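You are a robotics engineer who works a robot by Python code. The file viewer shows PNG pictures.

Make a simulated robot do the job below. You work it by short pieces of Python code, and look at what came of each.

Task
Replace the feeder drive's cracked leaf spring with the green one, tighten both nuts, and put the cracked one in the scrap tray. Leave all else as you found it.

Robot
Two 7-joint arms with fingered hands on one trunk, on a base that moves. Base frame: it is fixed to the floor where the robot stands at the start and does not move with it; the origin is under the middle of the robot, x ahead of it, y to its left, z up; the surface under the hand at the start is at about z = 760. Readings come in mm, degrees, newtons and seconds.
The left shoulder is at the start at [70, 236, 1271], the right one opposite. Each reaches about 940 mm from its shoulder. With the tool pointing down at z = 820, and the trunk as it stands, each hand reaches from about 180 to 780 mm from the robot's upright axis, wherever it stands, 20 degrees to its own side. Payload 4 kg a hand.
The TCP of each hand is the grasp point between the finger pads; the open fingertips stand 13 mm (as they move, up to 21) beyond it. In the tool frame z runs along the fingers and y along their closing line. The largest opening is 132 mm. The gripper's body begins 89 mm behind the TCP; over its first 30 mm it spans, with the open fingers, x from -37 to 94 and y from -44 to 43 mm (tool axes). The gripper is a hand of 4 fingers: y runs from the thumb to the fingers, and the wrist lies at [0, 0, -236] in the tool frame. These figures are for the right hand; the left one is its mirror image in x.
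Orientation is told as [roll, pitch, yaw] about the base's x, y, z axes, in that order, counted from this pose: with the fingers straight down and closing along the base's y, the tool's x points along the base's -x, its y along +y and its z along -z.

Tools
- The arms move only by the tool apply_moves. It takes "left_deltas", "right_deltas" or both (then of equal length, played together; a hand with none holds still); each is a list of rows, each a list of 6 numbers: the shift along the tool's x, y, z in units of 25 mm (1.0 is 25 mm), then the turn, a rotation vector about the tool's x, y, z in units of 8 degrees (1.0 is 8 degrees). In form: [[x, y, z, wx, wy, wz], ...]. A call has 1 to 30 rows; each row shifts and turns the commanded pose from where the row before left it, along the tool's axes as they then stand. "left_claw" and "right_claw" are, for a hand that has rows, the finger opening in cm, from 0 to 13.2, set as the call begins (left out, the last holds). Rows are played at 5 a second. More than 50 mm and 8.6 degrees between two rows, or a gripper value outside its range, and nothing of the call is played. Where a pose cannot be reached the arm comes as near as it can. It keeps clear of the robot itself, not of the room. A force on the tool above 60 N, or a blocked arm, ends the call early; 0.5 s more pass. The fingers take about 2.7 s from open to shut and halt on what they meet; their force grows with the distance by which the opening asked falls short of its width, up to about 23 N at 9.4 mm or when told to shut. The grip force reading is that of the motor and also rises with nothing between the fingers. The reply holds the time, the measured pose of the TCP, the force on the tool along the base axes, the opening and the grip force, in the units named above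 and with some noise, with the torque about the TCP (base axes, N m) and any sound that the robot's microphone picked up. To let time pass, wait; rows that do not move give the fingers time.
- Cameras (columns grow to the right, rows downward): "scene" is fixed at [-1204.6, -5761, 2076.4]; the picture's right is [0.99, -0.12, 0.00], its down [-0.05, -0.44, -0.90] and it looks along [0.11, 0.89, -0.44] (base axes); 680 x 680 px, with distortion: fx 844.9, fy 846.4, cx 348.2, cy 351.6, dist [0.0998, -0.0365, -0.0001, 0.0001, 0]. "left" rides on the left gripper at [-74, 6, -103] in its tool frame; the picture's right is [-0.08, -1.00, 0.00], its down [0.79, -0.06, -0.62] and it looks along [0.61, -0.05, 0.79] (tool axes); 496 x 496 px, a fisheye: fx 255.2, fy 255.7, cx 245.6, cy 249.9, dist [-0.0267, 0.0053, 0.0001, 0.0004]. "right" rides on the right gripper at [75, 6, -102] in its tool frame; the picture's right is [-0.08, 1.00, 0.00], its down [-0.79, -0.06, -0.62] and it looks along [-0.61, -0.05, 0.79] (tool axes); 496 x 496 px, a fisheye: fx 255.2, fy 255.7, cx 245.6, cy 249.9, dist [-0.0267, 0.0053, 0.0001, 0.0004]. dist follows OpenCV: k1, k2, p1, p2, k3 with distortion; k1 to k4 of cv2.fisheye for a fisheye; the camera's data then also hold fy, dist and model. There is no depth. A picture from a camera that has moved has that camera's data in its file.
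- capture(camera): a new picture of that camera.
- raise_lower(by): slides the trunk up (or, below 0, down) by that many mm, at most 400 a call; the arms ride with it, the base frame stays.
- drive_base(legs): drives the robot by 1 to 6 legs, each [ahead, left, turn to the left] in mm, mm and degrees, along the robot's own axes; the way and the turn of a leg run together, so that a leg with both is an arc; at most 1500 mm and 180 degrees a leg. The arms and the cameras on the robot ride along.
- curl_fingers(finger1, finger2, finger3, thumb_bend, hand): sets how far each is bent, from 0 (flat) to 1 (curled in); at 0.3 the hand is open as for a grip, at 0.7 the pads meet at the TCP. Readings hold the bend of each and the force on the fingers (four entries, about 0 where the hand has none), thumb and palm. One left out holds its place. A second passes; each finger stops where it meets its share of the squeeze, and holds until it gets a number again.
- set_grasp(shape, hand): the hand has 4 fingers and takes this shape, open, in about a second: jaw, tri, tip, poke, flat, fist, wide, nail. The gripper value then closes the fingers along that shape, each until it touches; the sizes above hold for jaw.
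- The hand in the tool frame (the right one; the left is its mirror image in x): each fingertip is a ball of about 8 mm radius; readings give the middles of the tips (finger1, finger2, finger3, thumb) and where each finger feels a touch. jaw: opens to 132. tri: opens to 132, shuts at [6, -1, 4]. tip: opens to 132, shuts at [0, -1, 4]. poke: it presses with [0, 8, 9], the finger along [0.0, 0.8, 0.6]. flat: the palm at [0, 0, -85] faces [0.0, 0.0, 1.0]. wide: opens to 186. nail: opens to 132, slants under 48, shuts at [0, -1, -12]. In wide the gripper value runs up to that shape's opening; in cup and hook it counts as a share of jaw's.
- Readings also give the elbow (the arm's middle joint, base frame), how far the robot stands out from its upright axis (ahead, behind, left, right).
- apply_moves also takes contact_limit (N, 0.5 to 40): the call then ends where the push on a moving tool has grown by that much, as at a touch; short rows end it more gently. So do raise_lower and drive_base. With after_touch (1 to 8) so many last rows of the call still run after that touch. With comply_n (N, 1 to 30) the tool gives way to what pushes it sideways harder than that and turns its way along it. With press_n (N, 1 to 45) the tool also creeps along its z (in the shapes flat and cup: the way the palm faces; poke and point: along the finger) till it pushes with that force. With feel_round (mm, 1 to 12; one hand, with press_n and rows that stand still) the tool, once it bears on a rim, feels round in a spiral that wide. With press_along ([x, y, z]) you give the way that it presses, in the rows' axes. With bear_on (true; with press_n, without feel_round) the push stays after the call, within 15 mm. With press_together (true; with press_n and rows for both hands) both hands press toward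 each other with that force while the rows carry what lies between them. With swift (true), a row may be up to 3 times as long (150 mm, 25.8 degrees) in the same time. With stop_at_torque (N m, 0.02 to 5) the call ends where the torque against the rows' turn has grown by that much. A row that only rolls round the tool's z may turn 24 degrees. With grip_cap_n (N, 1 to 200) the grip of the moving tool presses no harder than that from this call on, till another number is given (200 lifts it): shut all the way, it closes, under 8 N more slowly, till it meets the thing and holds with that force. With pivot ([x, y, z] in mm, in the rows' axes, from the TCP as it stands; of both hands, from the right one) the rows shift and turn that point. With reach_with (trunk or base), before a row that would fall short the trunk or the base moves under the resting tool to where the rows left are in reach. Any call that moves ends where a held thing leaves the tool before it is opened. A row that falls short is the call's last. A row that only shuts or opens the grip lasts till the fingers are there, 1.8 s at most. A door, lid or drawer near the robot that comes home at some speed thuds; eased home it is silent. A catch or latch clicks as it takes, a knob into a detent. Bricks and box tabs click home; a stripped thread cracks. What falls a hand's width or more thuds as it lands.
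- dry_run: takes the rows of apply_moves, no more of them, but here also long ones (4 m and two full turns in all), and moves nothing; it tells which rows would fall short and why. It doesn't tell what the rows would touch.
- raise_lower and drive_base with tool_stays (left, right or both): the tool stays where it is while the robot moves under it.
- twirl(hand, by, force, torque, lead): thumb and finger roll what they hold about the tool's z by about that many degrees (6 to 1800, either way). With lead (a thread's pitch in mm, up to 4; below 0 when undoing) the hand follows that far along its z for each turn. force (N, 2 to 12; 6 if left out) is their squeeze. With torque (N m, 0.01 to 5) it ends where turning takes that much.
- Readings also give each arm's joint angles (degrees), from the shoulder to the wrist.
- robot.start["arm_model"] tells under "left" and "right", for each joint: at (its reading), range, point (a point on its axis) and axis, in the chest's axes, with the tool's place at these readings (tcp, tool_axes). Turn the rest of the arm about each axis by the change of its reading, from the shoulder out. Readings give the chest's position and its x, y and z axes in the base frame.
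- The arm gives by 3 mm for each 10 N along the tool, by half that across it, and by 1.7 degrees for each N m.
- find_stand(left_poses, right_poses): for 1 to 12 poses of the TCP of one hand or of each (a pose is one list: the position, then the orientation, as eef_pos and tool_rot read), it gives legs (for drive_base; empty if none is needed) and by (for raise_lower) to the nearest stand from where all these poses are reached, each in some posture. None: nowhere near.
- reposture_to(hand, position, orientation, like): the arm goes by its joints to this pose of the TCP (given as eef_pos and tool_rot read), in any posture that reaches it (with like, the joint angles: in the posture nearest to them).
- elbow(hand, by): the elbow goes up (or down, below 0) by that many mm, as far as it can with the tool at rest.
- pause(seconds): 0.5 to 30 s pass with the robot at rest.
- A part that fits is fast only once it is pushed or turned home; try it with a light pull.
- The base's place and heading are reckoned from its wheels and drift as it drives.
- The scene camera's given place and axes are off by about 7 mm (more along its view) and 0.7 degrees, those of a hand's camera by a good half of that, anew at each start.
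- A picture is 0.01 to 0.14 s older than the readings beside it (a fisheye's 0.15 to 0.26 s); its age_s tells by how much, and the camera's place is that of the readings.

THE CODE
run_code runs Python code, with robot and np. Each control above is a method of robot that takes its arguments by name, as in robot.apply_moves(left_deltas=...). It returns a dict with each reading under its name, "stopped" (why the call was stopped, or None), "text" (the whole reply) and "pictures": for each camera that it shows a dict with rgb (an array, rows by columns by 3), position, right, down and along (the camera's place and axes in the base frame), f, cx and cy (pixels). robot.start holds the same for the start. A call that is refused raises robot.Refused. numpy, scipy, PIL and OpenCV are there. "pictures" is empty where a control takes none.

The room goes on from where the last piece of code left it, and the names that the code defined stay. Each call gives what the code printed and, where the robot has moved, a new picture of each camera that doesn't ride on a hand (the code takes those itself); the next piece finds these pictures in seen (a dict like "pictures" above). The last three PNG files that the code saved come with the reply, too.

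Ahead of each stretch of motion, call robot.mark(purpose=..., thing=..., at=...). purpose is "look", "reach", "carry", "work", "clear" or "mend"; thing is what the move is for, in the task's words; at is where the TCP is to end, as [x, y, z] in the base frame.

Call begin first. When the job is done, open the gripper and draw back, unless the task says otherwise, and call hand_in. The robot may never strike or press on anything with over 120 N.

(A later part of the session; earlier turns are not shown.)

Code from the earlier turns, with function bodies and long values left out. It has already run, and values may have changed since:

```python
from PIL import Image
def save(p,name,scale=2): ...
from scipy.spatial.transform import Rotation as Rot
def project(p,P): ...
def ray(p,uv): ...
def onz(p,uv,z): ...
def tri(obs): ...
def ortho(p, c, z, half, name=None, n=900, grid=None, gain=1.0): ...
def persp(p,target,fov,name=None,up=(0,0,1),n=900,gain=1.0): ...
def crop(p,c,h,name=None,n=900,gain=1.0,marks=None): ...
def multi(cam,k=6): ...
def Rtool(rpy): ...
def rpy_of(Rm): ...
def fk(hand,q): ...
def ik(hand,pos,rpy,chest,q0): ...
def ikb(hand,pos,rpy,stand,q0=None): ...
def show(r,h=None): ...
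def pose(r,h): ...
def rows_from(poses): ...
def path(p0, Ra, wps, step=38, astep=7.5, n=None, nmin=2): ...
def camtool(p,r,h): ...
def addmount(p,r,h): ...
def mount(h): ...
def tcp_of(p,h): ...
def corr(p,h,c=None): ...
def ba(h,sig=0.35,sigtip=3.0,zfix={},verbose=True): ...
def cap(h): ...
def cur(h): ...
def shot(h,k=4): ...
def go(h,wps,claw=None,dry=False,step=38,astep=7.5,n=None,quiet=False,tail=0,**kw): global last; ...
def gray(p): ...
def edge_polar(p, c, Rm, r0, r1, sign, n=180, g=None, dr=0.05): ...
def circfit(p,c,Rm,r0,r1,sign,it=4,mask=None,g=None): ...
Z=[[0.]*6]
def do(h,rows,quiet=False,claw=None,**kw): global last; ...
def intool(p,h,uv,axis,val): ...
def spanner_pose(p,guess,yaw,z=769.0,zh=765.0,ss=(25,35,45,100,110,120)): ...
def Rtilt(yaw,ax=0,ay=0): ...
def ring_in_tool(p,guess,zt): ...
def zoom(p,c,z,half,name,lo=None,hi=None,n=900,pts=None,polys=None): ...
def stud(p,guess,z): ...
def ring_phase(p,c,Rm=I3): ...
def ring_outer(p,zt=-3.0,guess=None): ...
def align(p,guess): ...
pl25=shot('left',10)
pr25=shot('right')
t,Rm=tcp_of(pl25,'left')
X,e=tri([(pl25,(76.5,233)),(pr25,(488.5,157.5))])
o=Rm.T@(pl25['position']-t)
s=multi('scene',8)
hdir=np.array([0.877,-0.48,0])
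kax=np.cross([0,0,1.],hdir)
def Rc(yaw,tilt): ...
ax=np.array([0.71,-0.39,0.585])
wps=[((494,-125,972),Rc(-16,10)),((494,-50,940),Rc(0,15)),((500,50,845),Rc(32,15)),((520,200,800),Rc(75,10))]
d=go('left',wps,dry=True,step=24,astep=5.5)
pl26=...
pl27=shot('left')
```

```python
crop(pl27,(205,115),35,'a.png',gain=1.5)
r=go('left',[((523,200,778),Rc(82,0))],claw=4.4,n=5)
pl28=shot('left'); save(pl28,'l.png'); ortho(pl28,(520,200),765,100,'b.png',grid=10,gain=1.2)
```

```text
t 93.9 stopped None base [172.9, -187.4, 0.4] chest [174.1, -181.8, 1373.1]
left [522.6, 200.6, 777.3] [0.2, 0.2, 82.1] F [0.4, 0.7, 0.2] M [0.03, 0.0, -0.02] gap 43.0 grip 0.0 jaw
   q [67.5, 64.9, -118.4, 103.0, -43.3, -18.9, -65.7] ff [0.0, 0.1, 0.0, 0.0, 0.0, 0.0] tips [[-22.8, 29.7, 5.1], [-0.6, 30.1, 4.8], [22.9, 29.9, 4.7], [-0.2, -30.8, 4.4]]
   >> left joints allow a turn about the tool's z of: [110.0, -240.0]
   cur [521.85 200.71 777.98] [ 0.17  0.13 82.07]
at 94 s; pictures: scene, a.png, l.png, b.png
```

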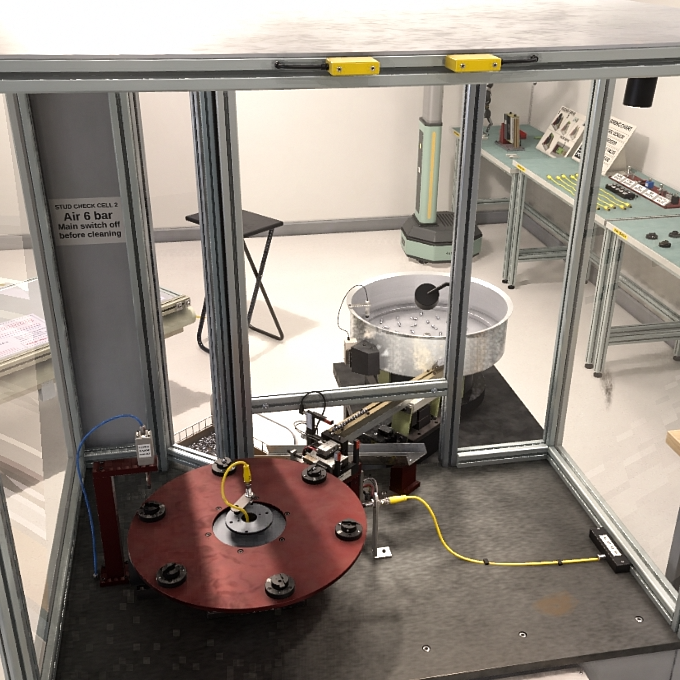

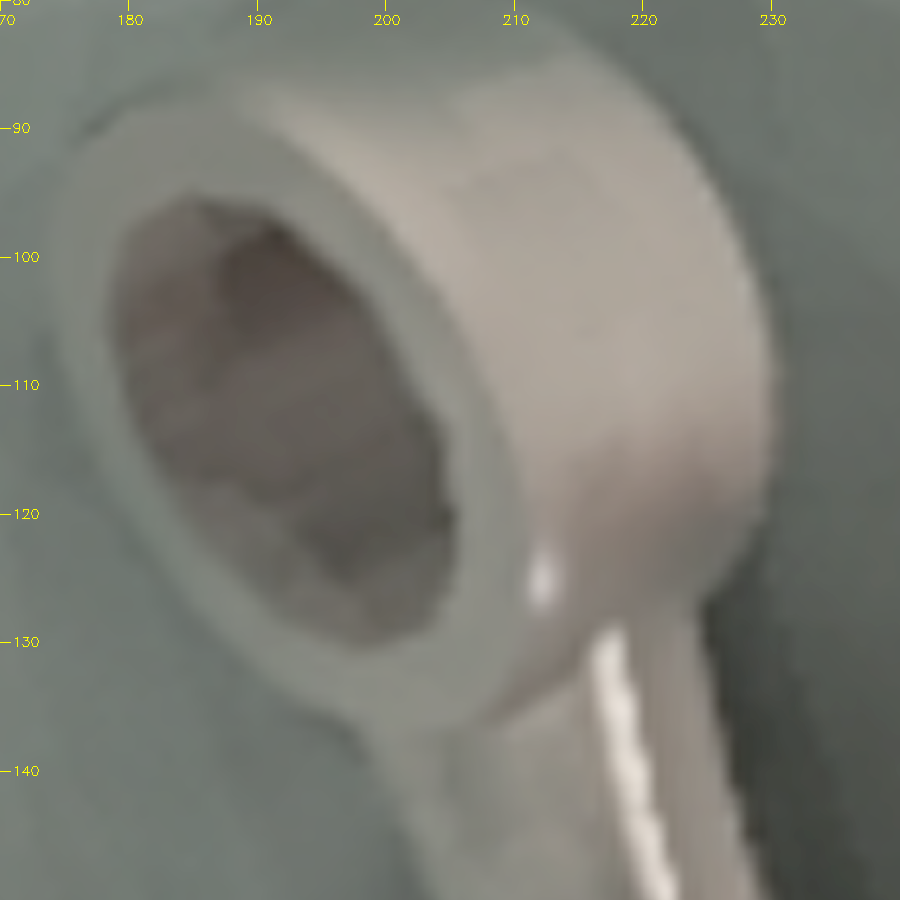

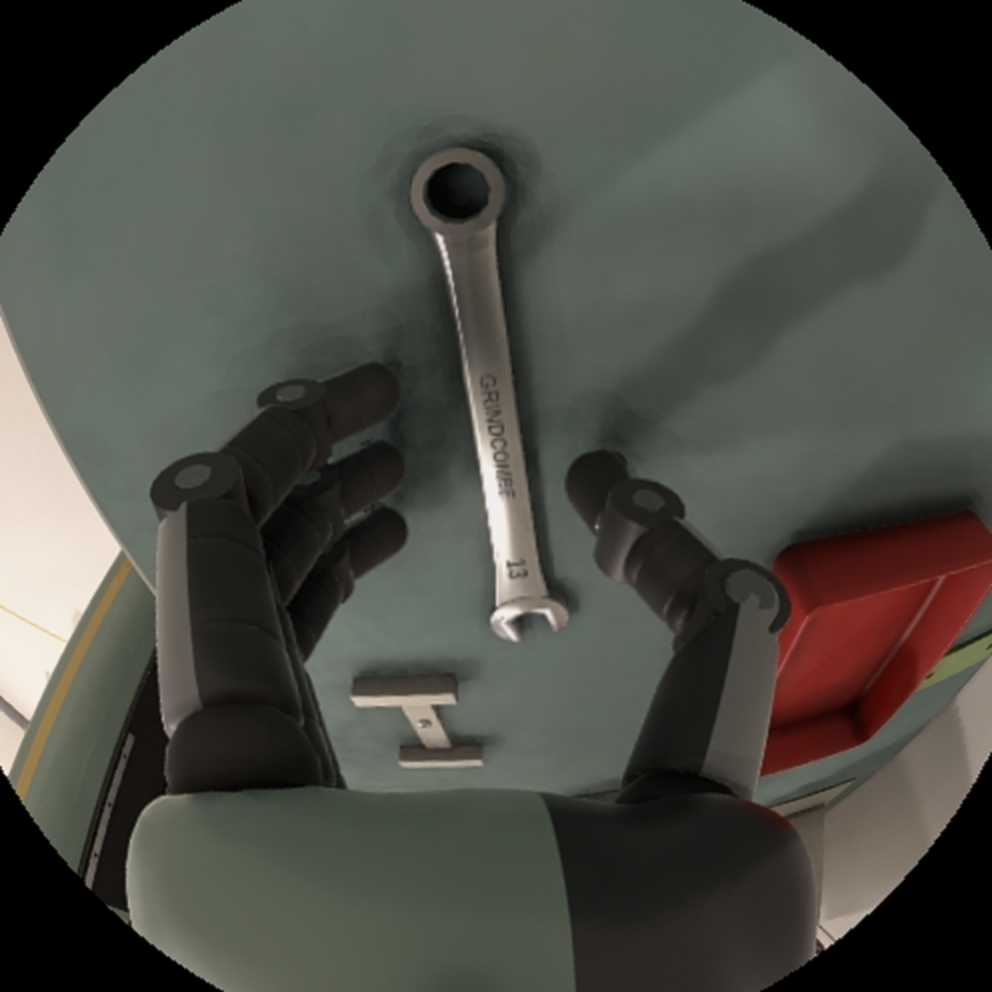

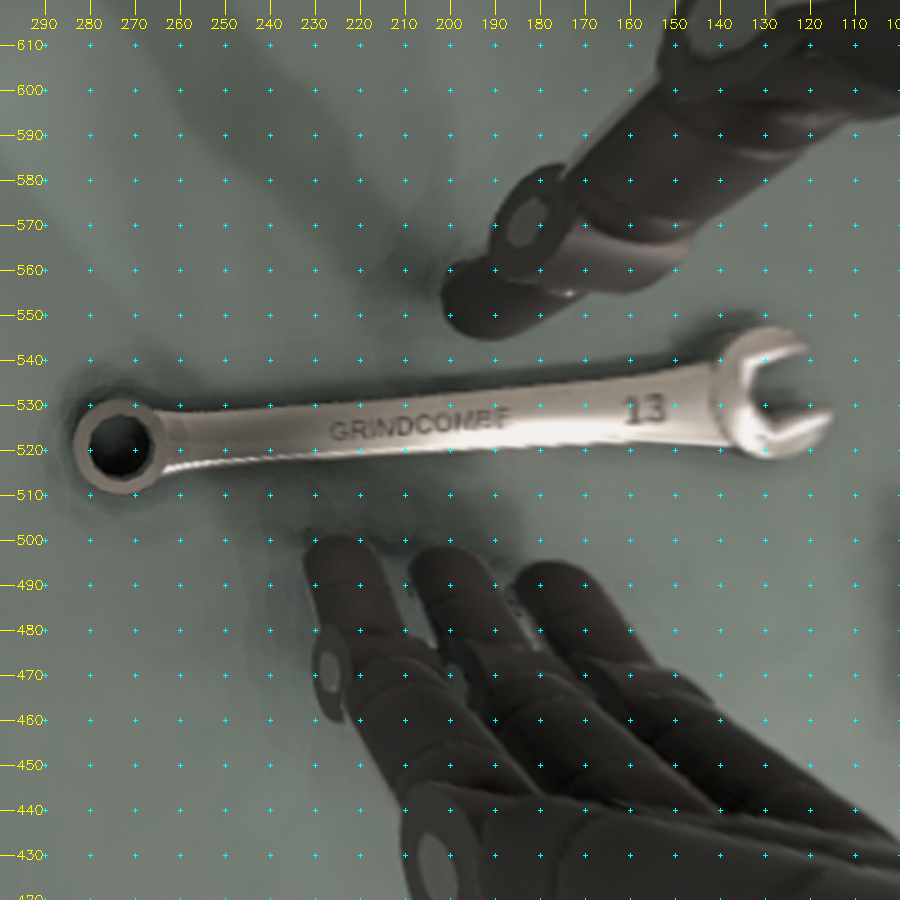

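```python
ring,yaw,rad,o=spanner_pose(pl28,(521,273),94,ss=(25,45,65,85,105)); print(ring,yaw,rad)
hd=np.array([np.cos(np.radians(yaw)),np.sin(np.radians(yaw))]); nrm=np.array([-hd[1],hd[0]]); G=ring[:2]-81*hd+0.5*nrm
robot.mark(purpose='mend',thing='spanner',at=[G[0],G[1],757])
r=robot.set_grasp(shape='nail',hand='left'); last=r
r=go('left',[((G[0],G[1],778),Rtilt(yaw,-1.5))],claw=2.4,n=10,quiet=True); print(r['stopped'],r['left_finger_gap'])
pl29=shot('left')
ring,yaw,rad,o=spanner_pose(pl29,ring,yaw,ss=(25,45,65,85,105)); print(ring,yaw,rad)
hd=np.array([np.cos(np.radians(yaw)),np.sin(np.radians(yaw))]); nrm=np.array([-hd[1],hd[0]]); G=ring[:2]-81*hd+0.5*nrm
r=go('left',[((G[0],G[1],759.5),Rtilt(yaw,-1.5))],step=6,quiet=True); print(r['stopped'])
r=do('left',Z*6,press_n=5)
pl30=shot('left'); crop(pl30,(243,250),50,'a.png',gain=1.8)
```

```text
[520.7  273.13 769.  ] 94.39166368682065 7.08734391025721
None 28.3
[521.61 275.19 769.  ] 93.73147948108769 7.046399608848024
None
t 100.1 stopped None base [172.9, -187.3, 0.4] chest [174.4, -184.1, 1376.2]
left [527.0, 192.4, 756.6] [1.3, -0.4, 93.9] F [1.0, -0.2, 3.7] M [-0.02, -0.06, 0.03] gap 24.1 grip 0.1 nail
   q [64.1, 60.4, -117.4, 98.0, -42.3, -18.3, -53.4] ff [0.1, 0.6, 0.0, 0.0, 4.1, 0.0] tips [[-23.0, 99.7, -10.3], [-0.3, 20.5, -11.2], [22.7, 101.4, -11.8], [-0.1, -21.3, -13.4]]
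   >> left joints allow a turn about the tool's z of: [130.0, -240.0]
   cur [527.96 192.89 756.01] [ 1.08 -0.39 93.83]
at 100 s; pictures: scene, a.png
```

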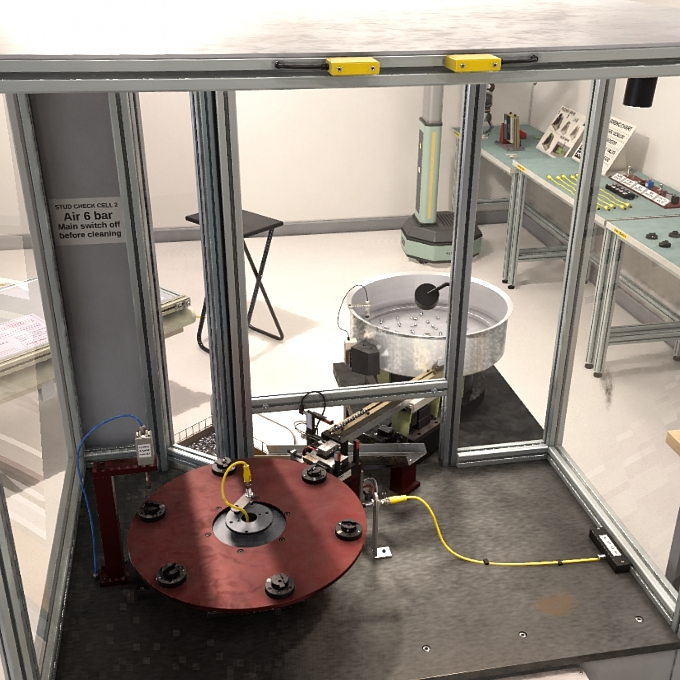

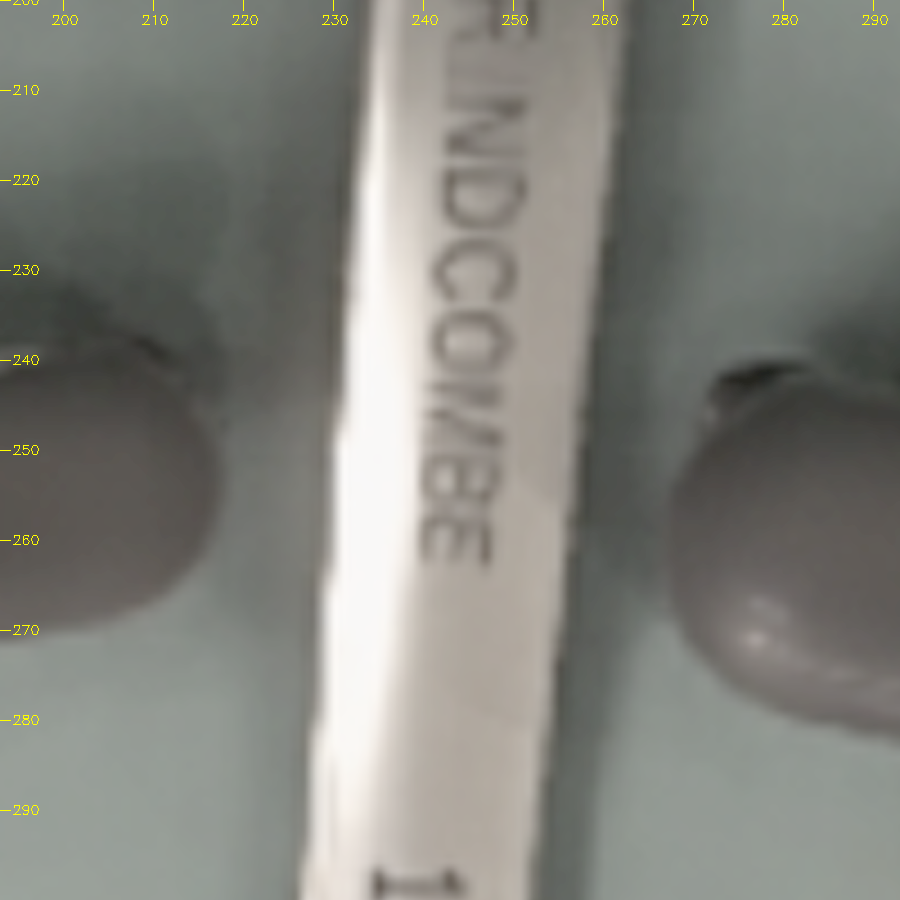

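```python
r=do('left',Z*8,claw=0,press_n=7.5,grip_cap_n=8)
if not r['stopped'] and r['left_finger_gap']>8.5:
    robot.mark(purpose='mend',thing='spanner',at=[477,47,770])
    r=do('left',[[0,0,-0.2,0,0,0],[0,0,-0.28,0,0,0],[0,0,-0.32,0,0,0],[0,0,-0.28,0,0,0]])
    if not r['stopped'] and r['left_finger_gap']>7:
        r=go('left',[((505,130,786),Rtilt(93.6,-2)),((477.3,47,781),Rtilt(93.6,-3))],step=24)
pl31=shot('left'); save(pl31,'l.png'); ortho(pl31,(480,55),771.5,90,'b.png',grid=10,gain=1.2)
```

```text
t 102.4 stopped None base [172.8, -187.4, 0.4] chest [173.1, -183.6, 1377.7]
left [527.3, 192.5, 756.1] [1.8, -0.4, 93.9] F [1.2, 0.8, 9.7] M [-0.01, 0.4, 0.01] gap 11.6 grip 4.6 nail
   q [64.1, 60.0, -117.2, 97.4, -42.9, -17.5, -53.3] ff [2.9, 2.3, 2.2, 0.1, 7.6, 0.1] tips [[-22.5, 97.0, -7.6], [-0.3, 11.6, -12.3], [23.0, 96.4, -7.0], [0.6, -13.9, -13.9]]
   >> left joints allow a turn about the tool's z of: [130.0, -240.0]
   cur [526.92 191.09 755.69] [ 1.68 -0.31 94.04]
t 103.7 stopped None base [172.9, -187.3, 0.4] chest [174.2, -182.4, 1376.3]
left [525.9, 193.4, 781.6] [1.6, -0.3, 94.0] F [-0.1, -1.6, 0.0] M [0.0, 0.01, 0.01] gap 7.8 grip 7.7 nail
   q [66.4, 62.8, -116.2, 101.6, -46.0, -18.4, -52.4] ff [0.0, 5.9, 0.0, 0.1, 6.7, 0.0] tips [[-23.4, 84.8, 0.4], [0.3, 12.9, -10.4], [23.0, 87.1, 0.9], [0.5, -13.3, -12.7]]
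   >> left joints allow a turn about the tool's z of: [130.0, -230.0]
   cur [527.87 193.48 778.68] [ 1.59 -0.25 94.01]
t 106.0 stopped None base [172.8, -187.3, 0.4] chest [174.8, -183.4, 1376.2]
left [477.6, 45.6, 782.1] [2.8, 0.1, 93.4] F [0.3, 0.3, -1.3] M [-0.02, -0.02, -0.01] gap 7.7 grip 7.4 nail
   q [62.1, 47.5, -114.4, 111.9, -53.8, -30.9, -28.8] ff [0.1, 6.0, 0.0, 0.1, 7.2, 0.0] tips [[-22.4, 83.7, 2.0], [0.3, 12.4, -12.5], [23.1, 88.1, -1.4], [0.5, -13.3, -12.7]]
   >> left joints allow a turn about the tool's z of: [150.0, -210.0]
   cur [476.5   46.74 780.51] [ 2.7  -0.11 93.48]
at 106 s; pictures: scene, l.png, b.png
```

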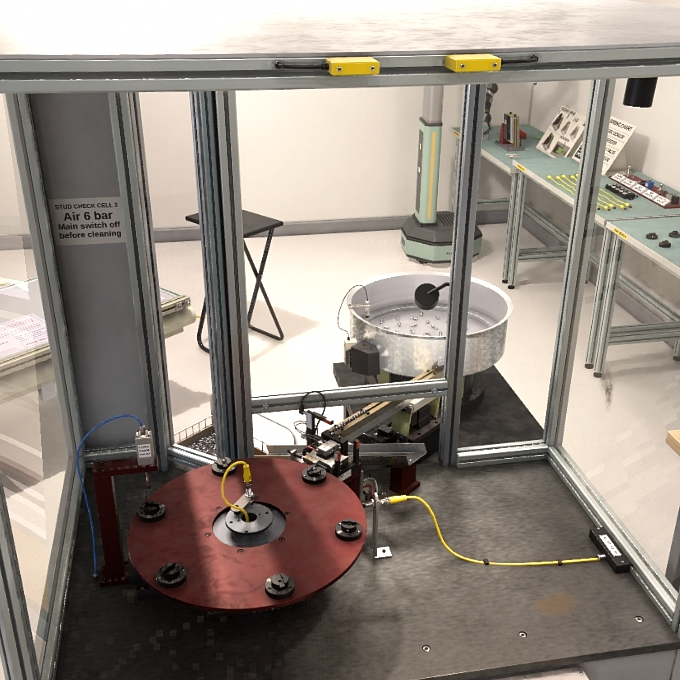

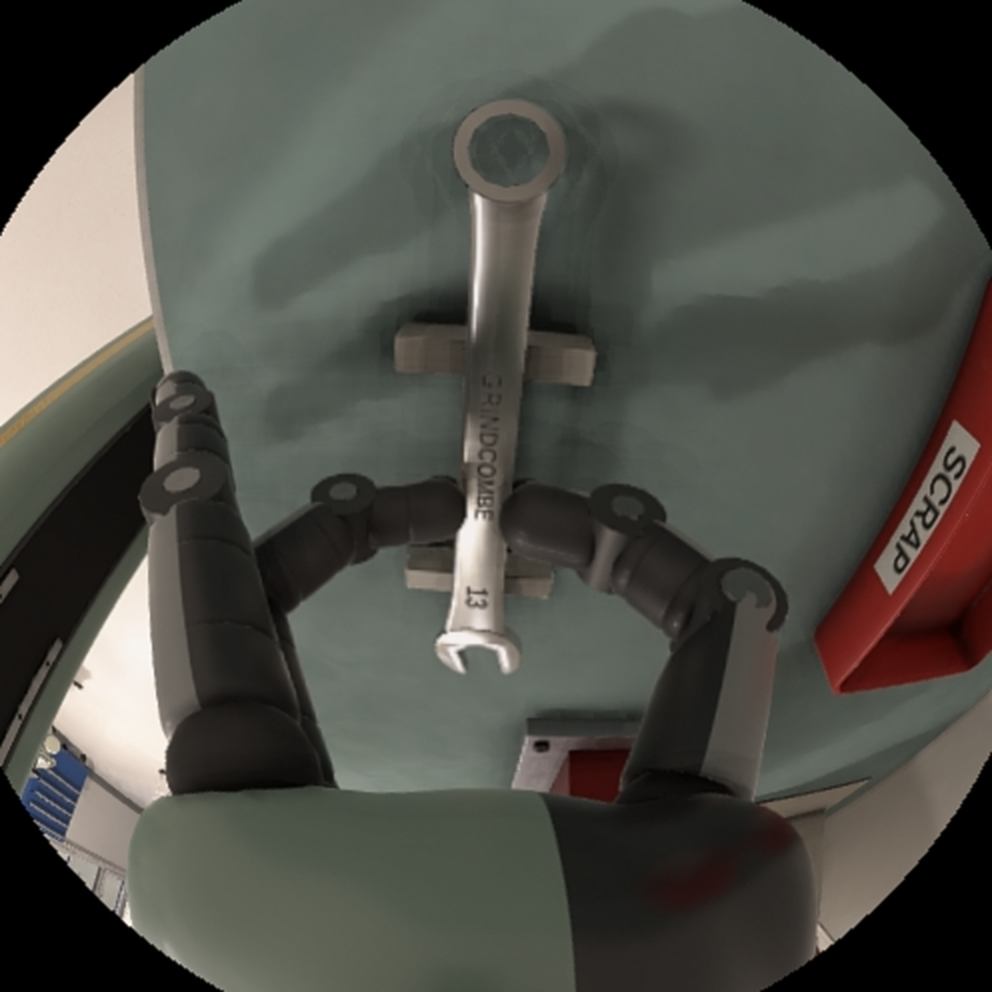

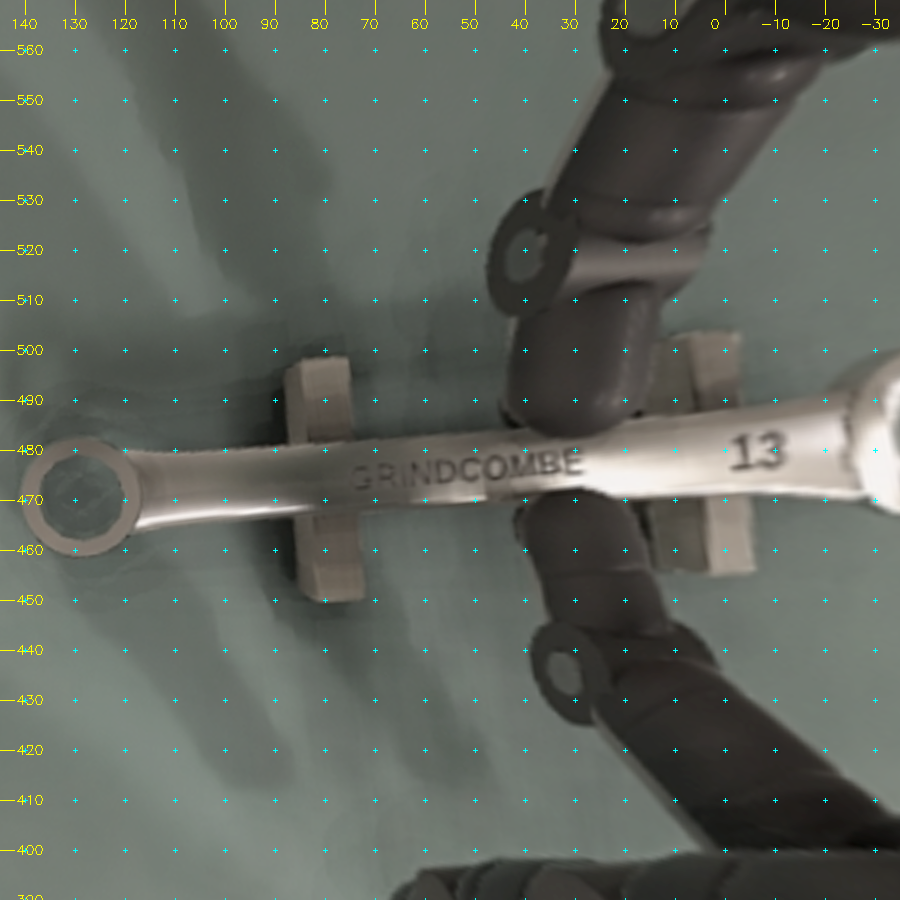

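```python
t,Rm=cur('left')
r=go('left',[((t[0],t[1]+1.5,768.5),Rtilt(93.6,-3))],step=5,contact_limit=2.5,quiet=True); print(r['stopped'],r['left_eef_pos'],r['left_finger_gap'])
r=do('left',Z*2,claw=3.0,quiet=True,grip_cap_n=200); print(r['stopped'],r['left_finger_gap'])
r=go('left',[((477.6,38,784),Rtilt(93.6)),],step=8,quiet=True); print(r['stopped'])
r=robot.set_grasp(shape='jaw',hand='left'); last=r
r=do('left',Z*9,claw=2.4)
pl32=shot('left'); save(pl32,'l.png'); ortho(pl32,(480,55),771.5,90,'b.png',grid=10,gain=1.2)
print(spanner_pose(pl32,(471,129),93.6,z=780,zh=776,ss=(20,30,60,70,80,100)))
```

```text
None [475.2, 47.6, 769.7] 7.8
None 30.1
None
t 116.1 stopped None base [172.9, -187.3, 0.4] chest [174.6, -183.4, 1376.2]
left [477.5, 38.7, 783.7] [0.2, 0.4, 93.4] F [0.0, 0.0, -0.1] M [0.02, -0.01, 0.01] gap 23.6 grip 0.0 jaw
   q [61.3, 47.7, -114.3, 113.6, -52.2, -34.6, -28.8] ff [0.0, 0.0, 0.1, 0.0, 0.0, 0.1] tips [[-23.3, 19.3, 5.2], [0.5, 19.7, 4.5], [22.7, 19.8, 5.2], [0.3, -22.1, 4.3]]
   >> left joints allow a turn about the tool's z of: [150.0, -210.0]
   cur [478.3   37.55 782.4 ] [ 0.12  0.35 93.37]
(array([470.87, 127.68, 780.  ]), np.float64(94.03245192361483), np.float64(7.013662115952606), array([[ 20.  ,  -6.25,   5.35,  -0.45],
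       [ 30.  ,  -6.35,   5.1 ,  -0.62],
       [ 60.  ,  -6.6 ,   5.75,  -0.42],
       [ 70.  ,  -6.7 ,   5.5 ,  -0.6 ],
       [ 80.  ,  -6.45,   5.7 ,  -0.37],
       [100.  ,  -7.5 ,   6.05,  -0.72]]))
at 116 s; pictures: scene, l.png, b.png
```

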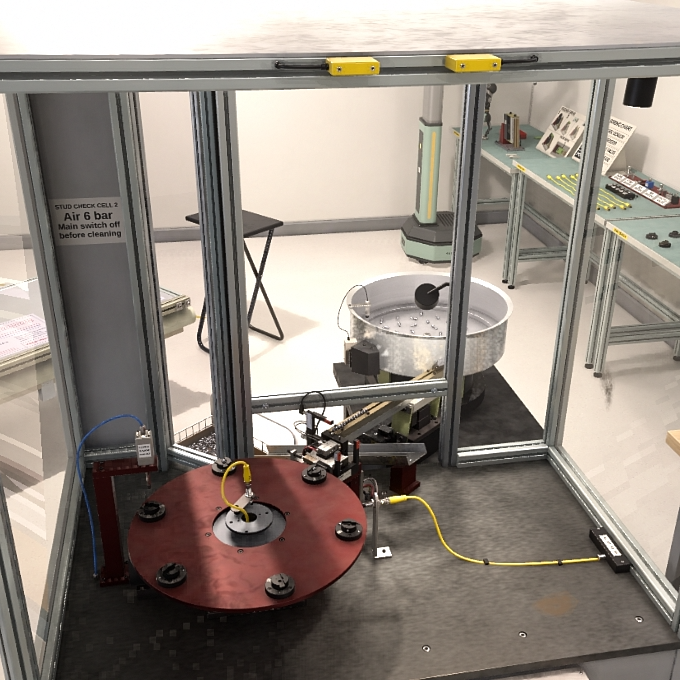

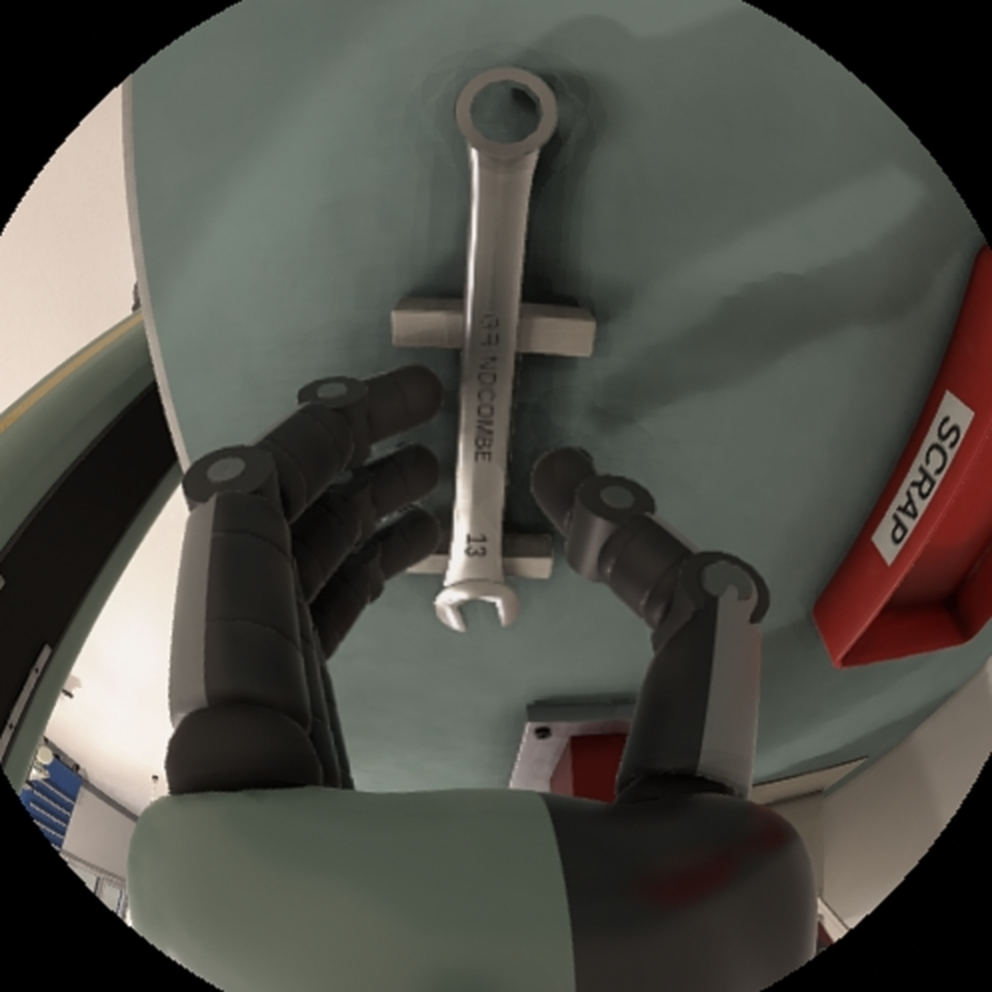

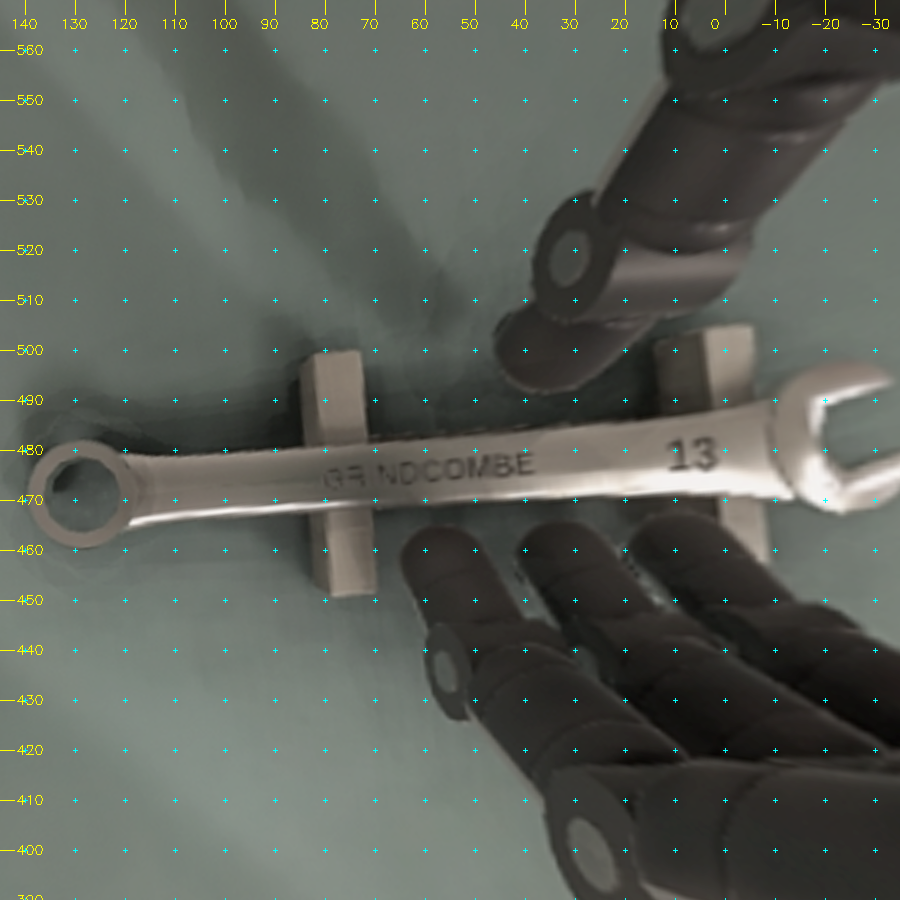

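```python
r=go('left',[((477.1,37.0,779.4),Rtilt(93.9)),],n=2,quiet=True); print(cur('left')[0],r['left_eef_pos'])
pl33=shot('left'); print(ring_outer(pl33,-0.8,(-91,0)))
r=do('left',Z*5,claw=0,grip_cap_n=16)
pl34=shot('left'); save(pl34,'l.png'); crop(pl34,(245,220),60,'a.png',gain=1.8)
print(ring_outer(pl34,-0.8,(-91,0)))
```

```text
[477.62  37.26 780.49] [477.2, 37.7, 780.4]
(array([471.88, 128.29, 781.51]), array([-91.2,  -0.5,  -0.8]), np.float64(6.996920151363532))
t 118.6 stopped None base [172.9, -187.4, 0.4] chest [174.7, -183.4, 1376.2]
left [477.0, 37.9, 780.3] [0.3, 0.0, 94.1] F [0.6, -0.4, 0.7] M [0.0, -0.01, 0.02] gap 9.1 grip 16.2 jaw
   q [60.9, 46.9, -114.2, 113.0, -52.7, -34.9, -27.7] ff [5.6, 4.4, 6.1, 0.0, 16.2, 0.0] tips [[-22.8, 12.5, 5.7], [0.2, 13.4, 4.7], [22.2, 13.7, 5.7], [0.4, -13.1, 3.9]]
   >> left joints allow a turn about the tool's z of: [150.0, -210.0]
   cur [477.37  37.49 780.27] [ 0.24 -0.15 93.9 ]
(array([469.56, 128.2 , 781.31]), array([-91.03,   1.61,  -0.8 ]), np.float64(6.982090476584432))
at 119 s; pictures: scene, l.png, a.png
```

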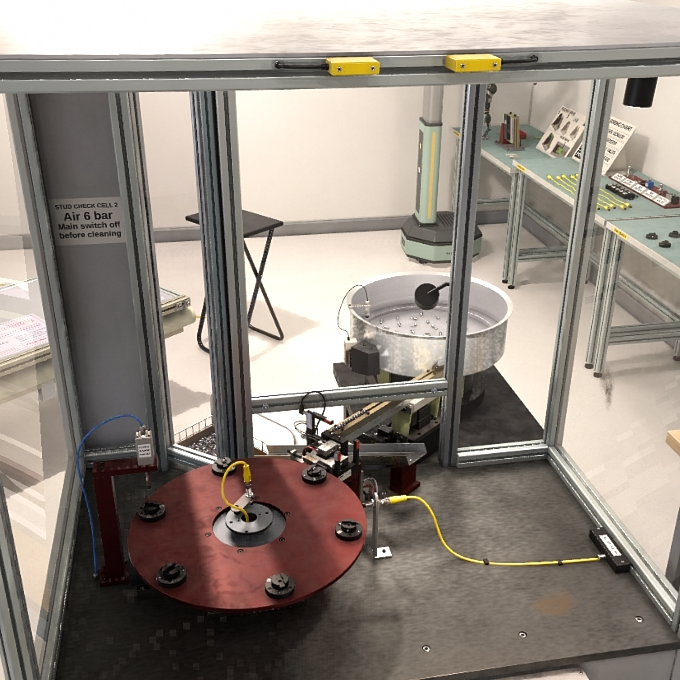

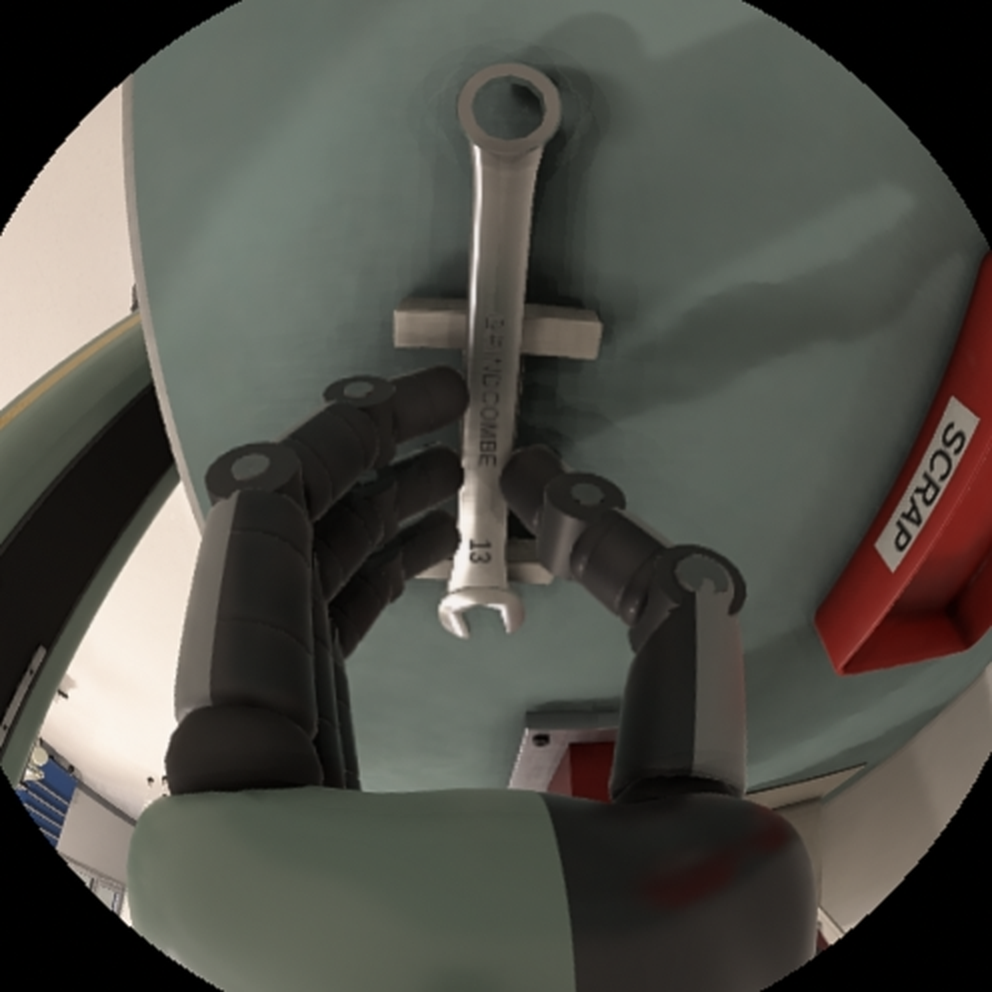

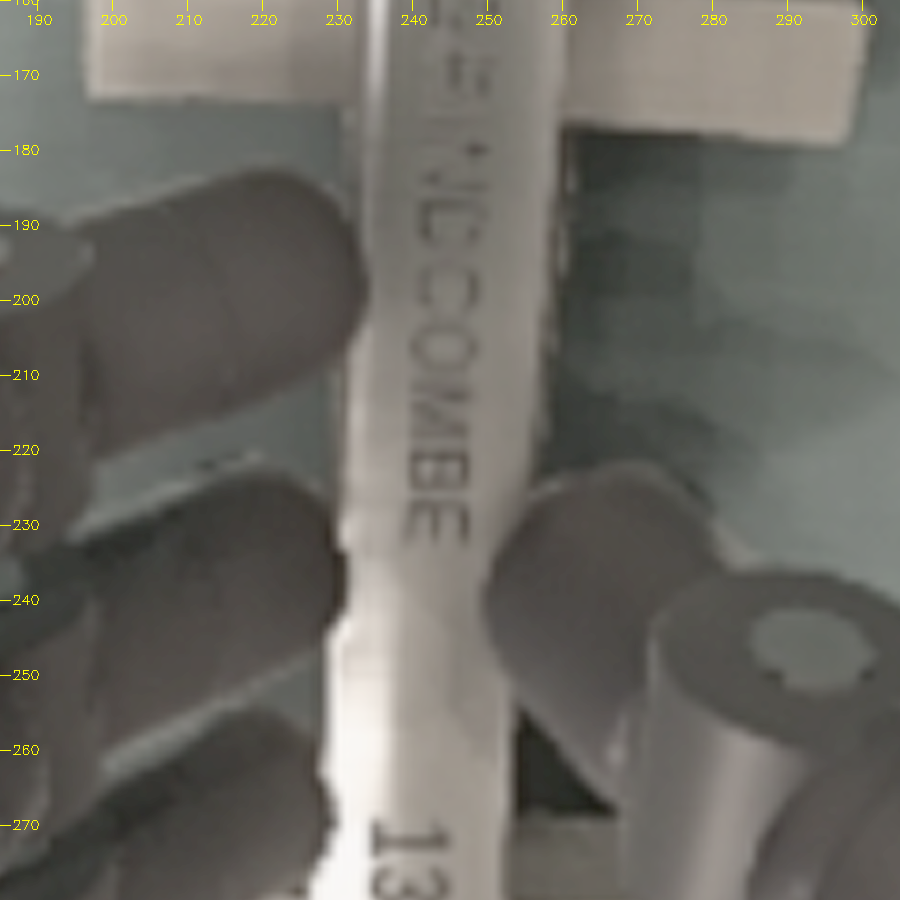

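```python
print(last['left_touch'],last['left_fingertips'],last['left_bend'])
def show(r,h=None):
    print('t',r['time_s'],'stopped',r['stopped'])
    for s in (['left','right'] if h is None else [h]):
        print(s,r[s+'_eef_pos'],r[s+'_tool_rot'],'F',r[s+'_contact_force'],'M',r[s+'_moment'],'gap',r[s+'_finger_gap'],'grip',r[s+'_grip_force'],r[s+'_shape'])
        print('   ff',r[s+'_finger forces'],'tips',r[s+'_fingertips'],'touch',r.get(s+'_touch'))
    ex=[l for l in r['text'].split('\n') if not l.startswith(('left_','right_','time_s','trunk travel','robot x','stands out','chest ','stopped in','left joints allow','right joints allow'))]
    if ex: print('   >>',' | '.join(ex))
```

```text
[[-23.3, 8.3, 5.6], [0.7, 7.6, 5.5], [22.6, 7.7, 4.4], [-0.5, -5.9, 4.0]] [[-22.8, 12.5, 5.7], [0.2, 13.4, 4.7], [22.2, 13.7, 5.7], [0.4, -13.1, 3.9]] [0.67, 0.67, 0.67, 0.68]
at 119 s; pictures: none, as the robot has not moved
```

```python
def hexpts(c,af,ph): 
    a=np.radians(ph+60*np.arange(6)); return np.c_[c[0]+af/np.sqrt(3)*np.cos(a),c[1]+af/np.sqrt(3)*np.sin(a)]
zoom(pl25,(582.4,-197),976.5,13,'a.png',lo=5,hi=75,polys=[hexpts((582.4,-197),13,8)])
ortho(pl25,(580,-225),963,60,'b.png',grid=10,gain=1.5)
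print(pl25['position'])
```

```text
[ 576.42 -186.64 1077.84]
at 119 s; pictures: a.png, b.png
```

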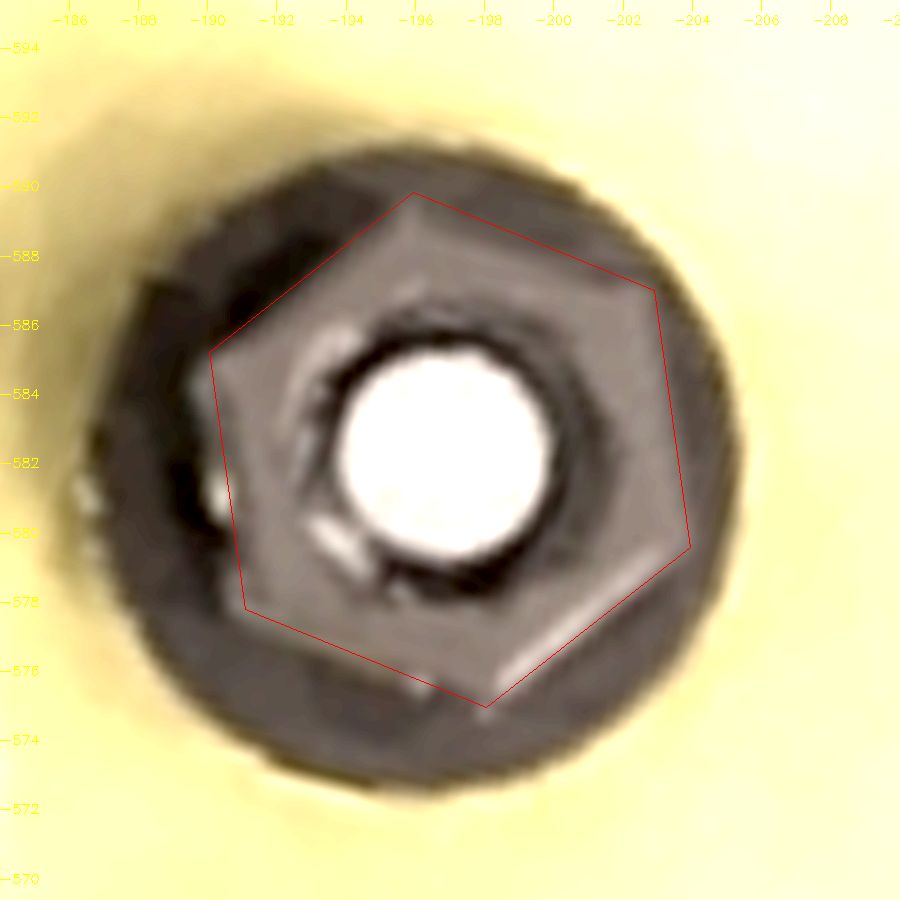

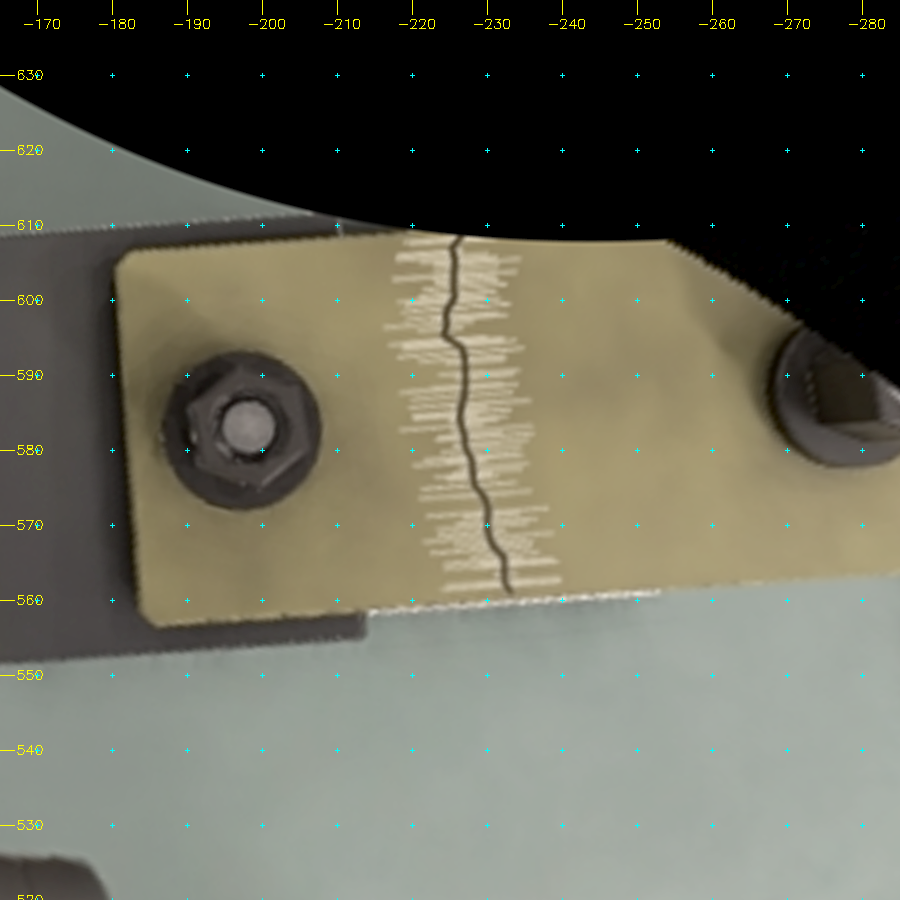

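```python
def stretch(im,lo=2,hi=98):
    a,b=np.percentile(im,[lo,hi]); return (np.clip((im.astype(float)-a)/(b-a),0,1)*255).astype(np.uint8)
Image.fromarray(stretch(crop(pl26,(100,230),40))).save('a.png')
Image.fromarray(stretch(crop(pl25,(85,222),40))).save('b.png')
t,Rm=tcp_of(pl34,'left'); c,rt,rad=ring_outer(pl34,0.2,(-91,1.6)); print(rt,rad,ring_phase(pl34,c,Rm))
Image.fromarray(stretch(ortho(pl34,c,c[2],11))).save('c.png')
```

```text
[-91.14   1.59   0.2 ] 7.051666199621885 (np.float64(-2.25759950318171), np.float64(0.07998561434305561))
at 119 s; pictures: a.png, b.png, c.png
```

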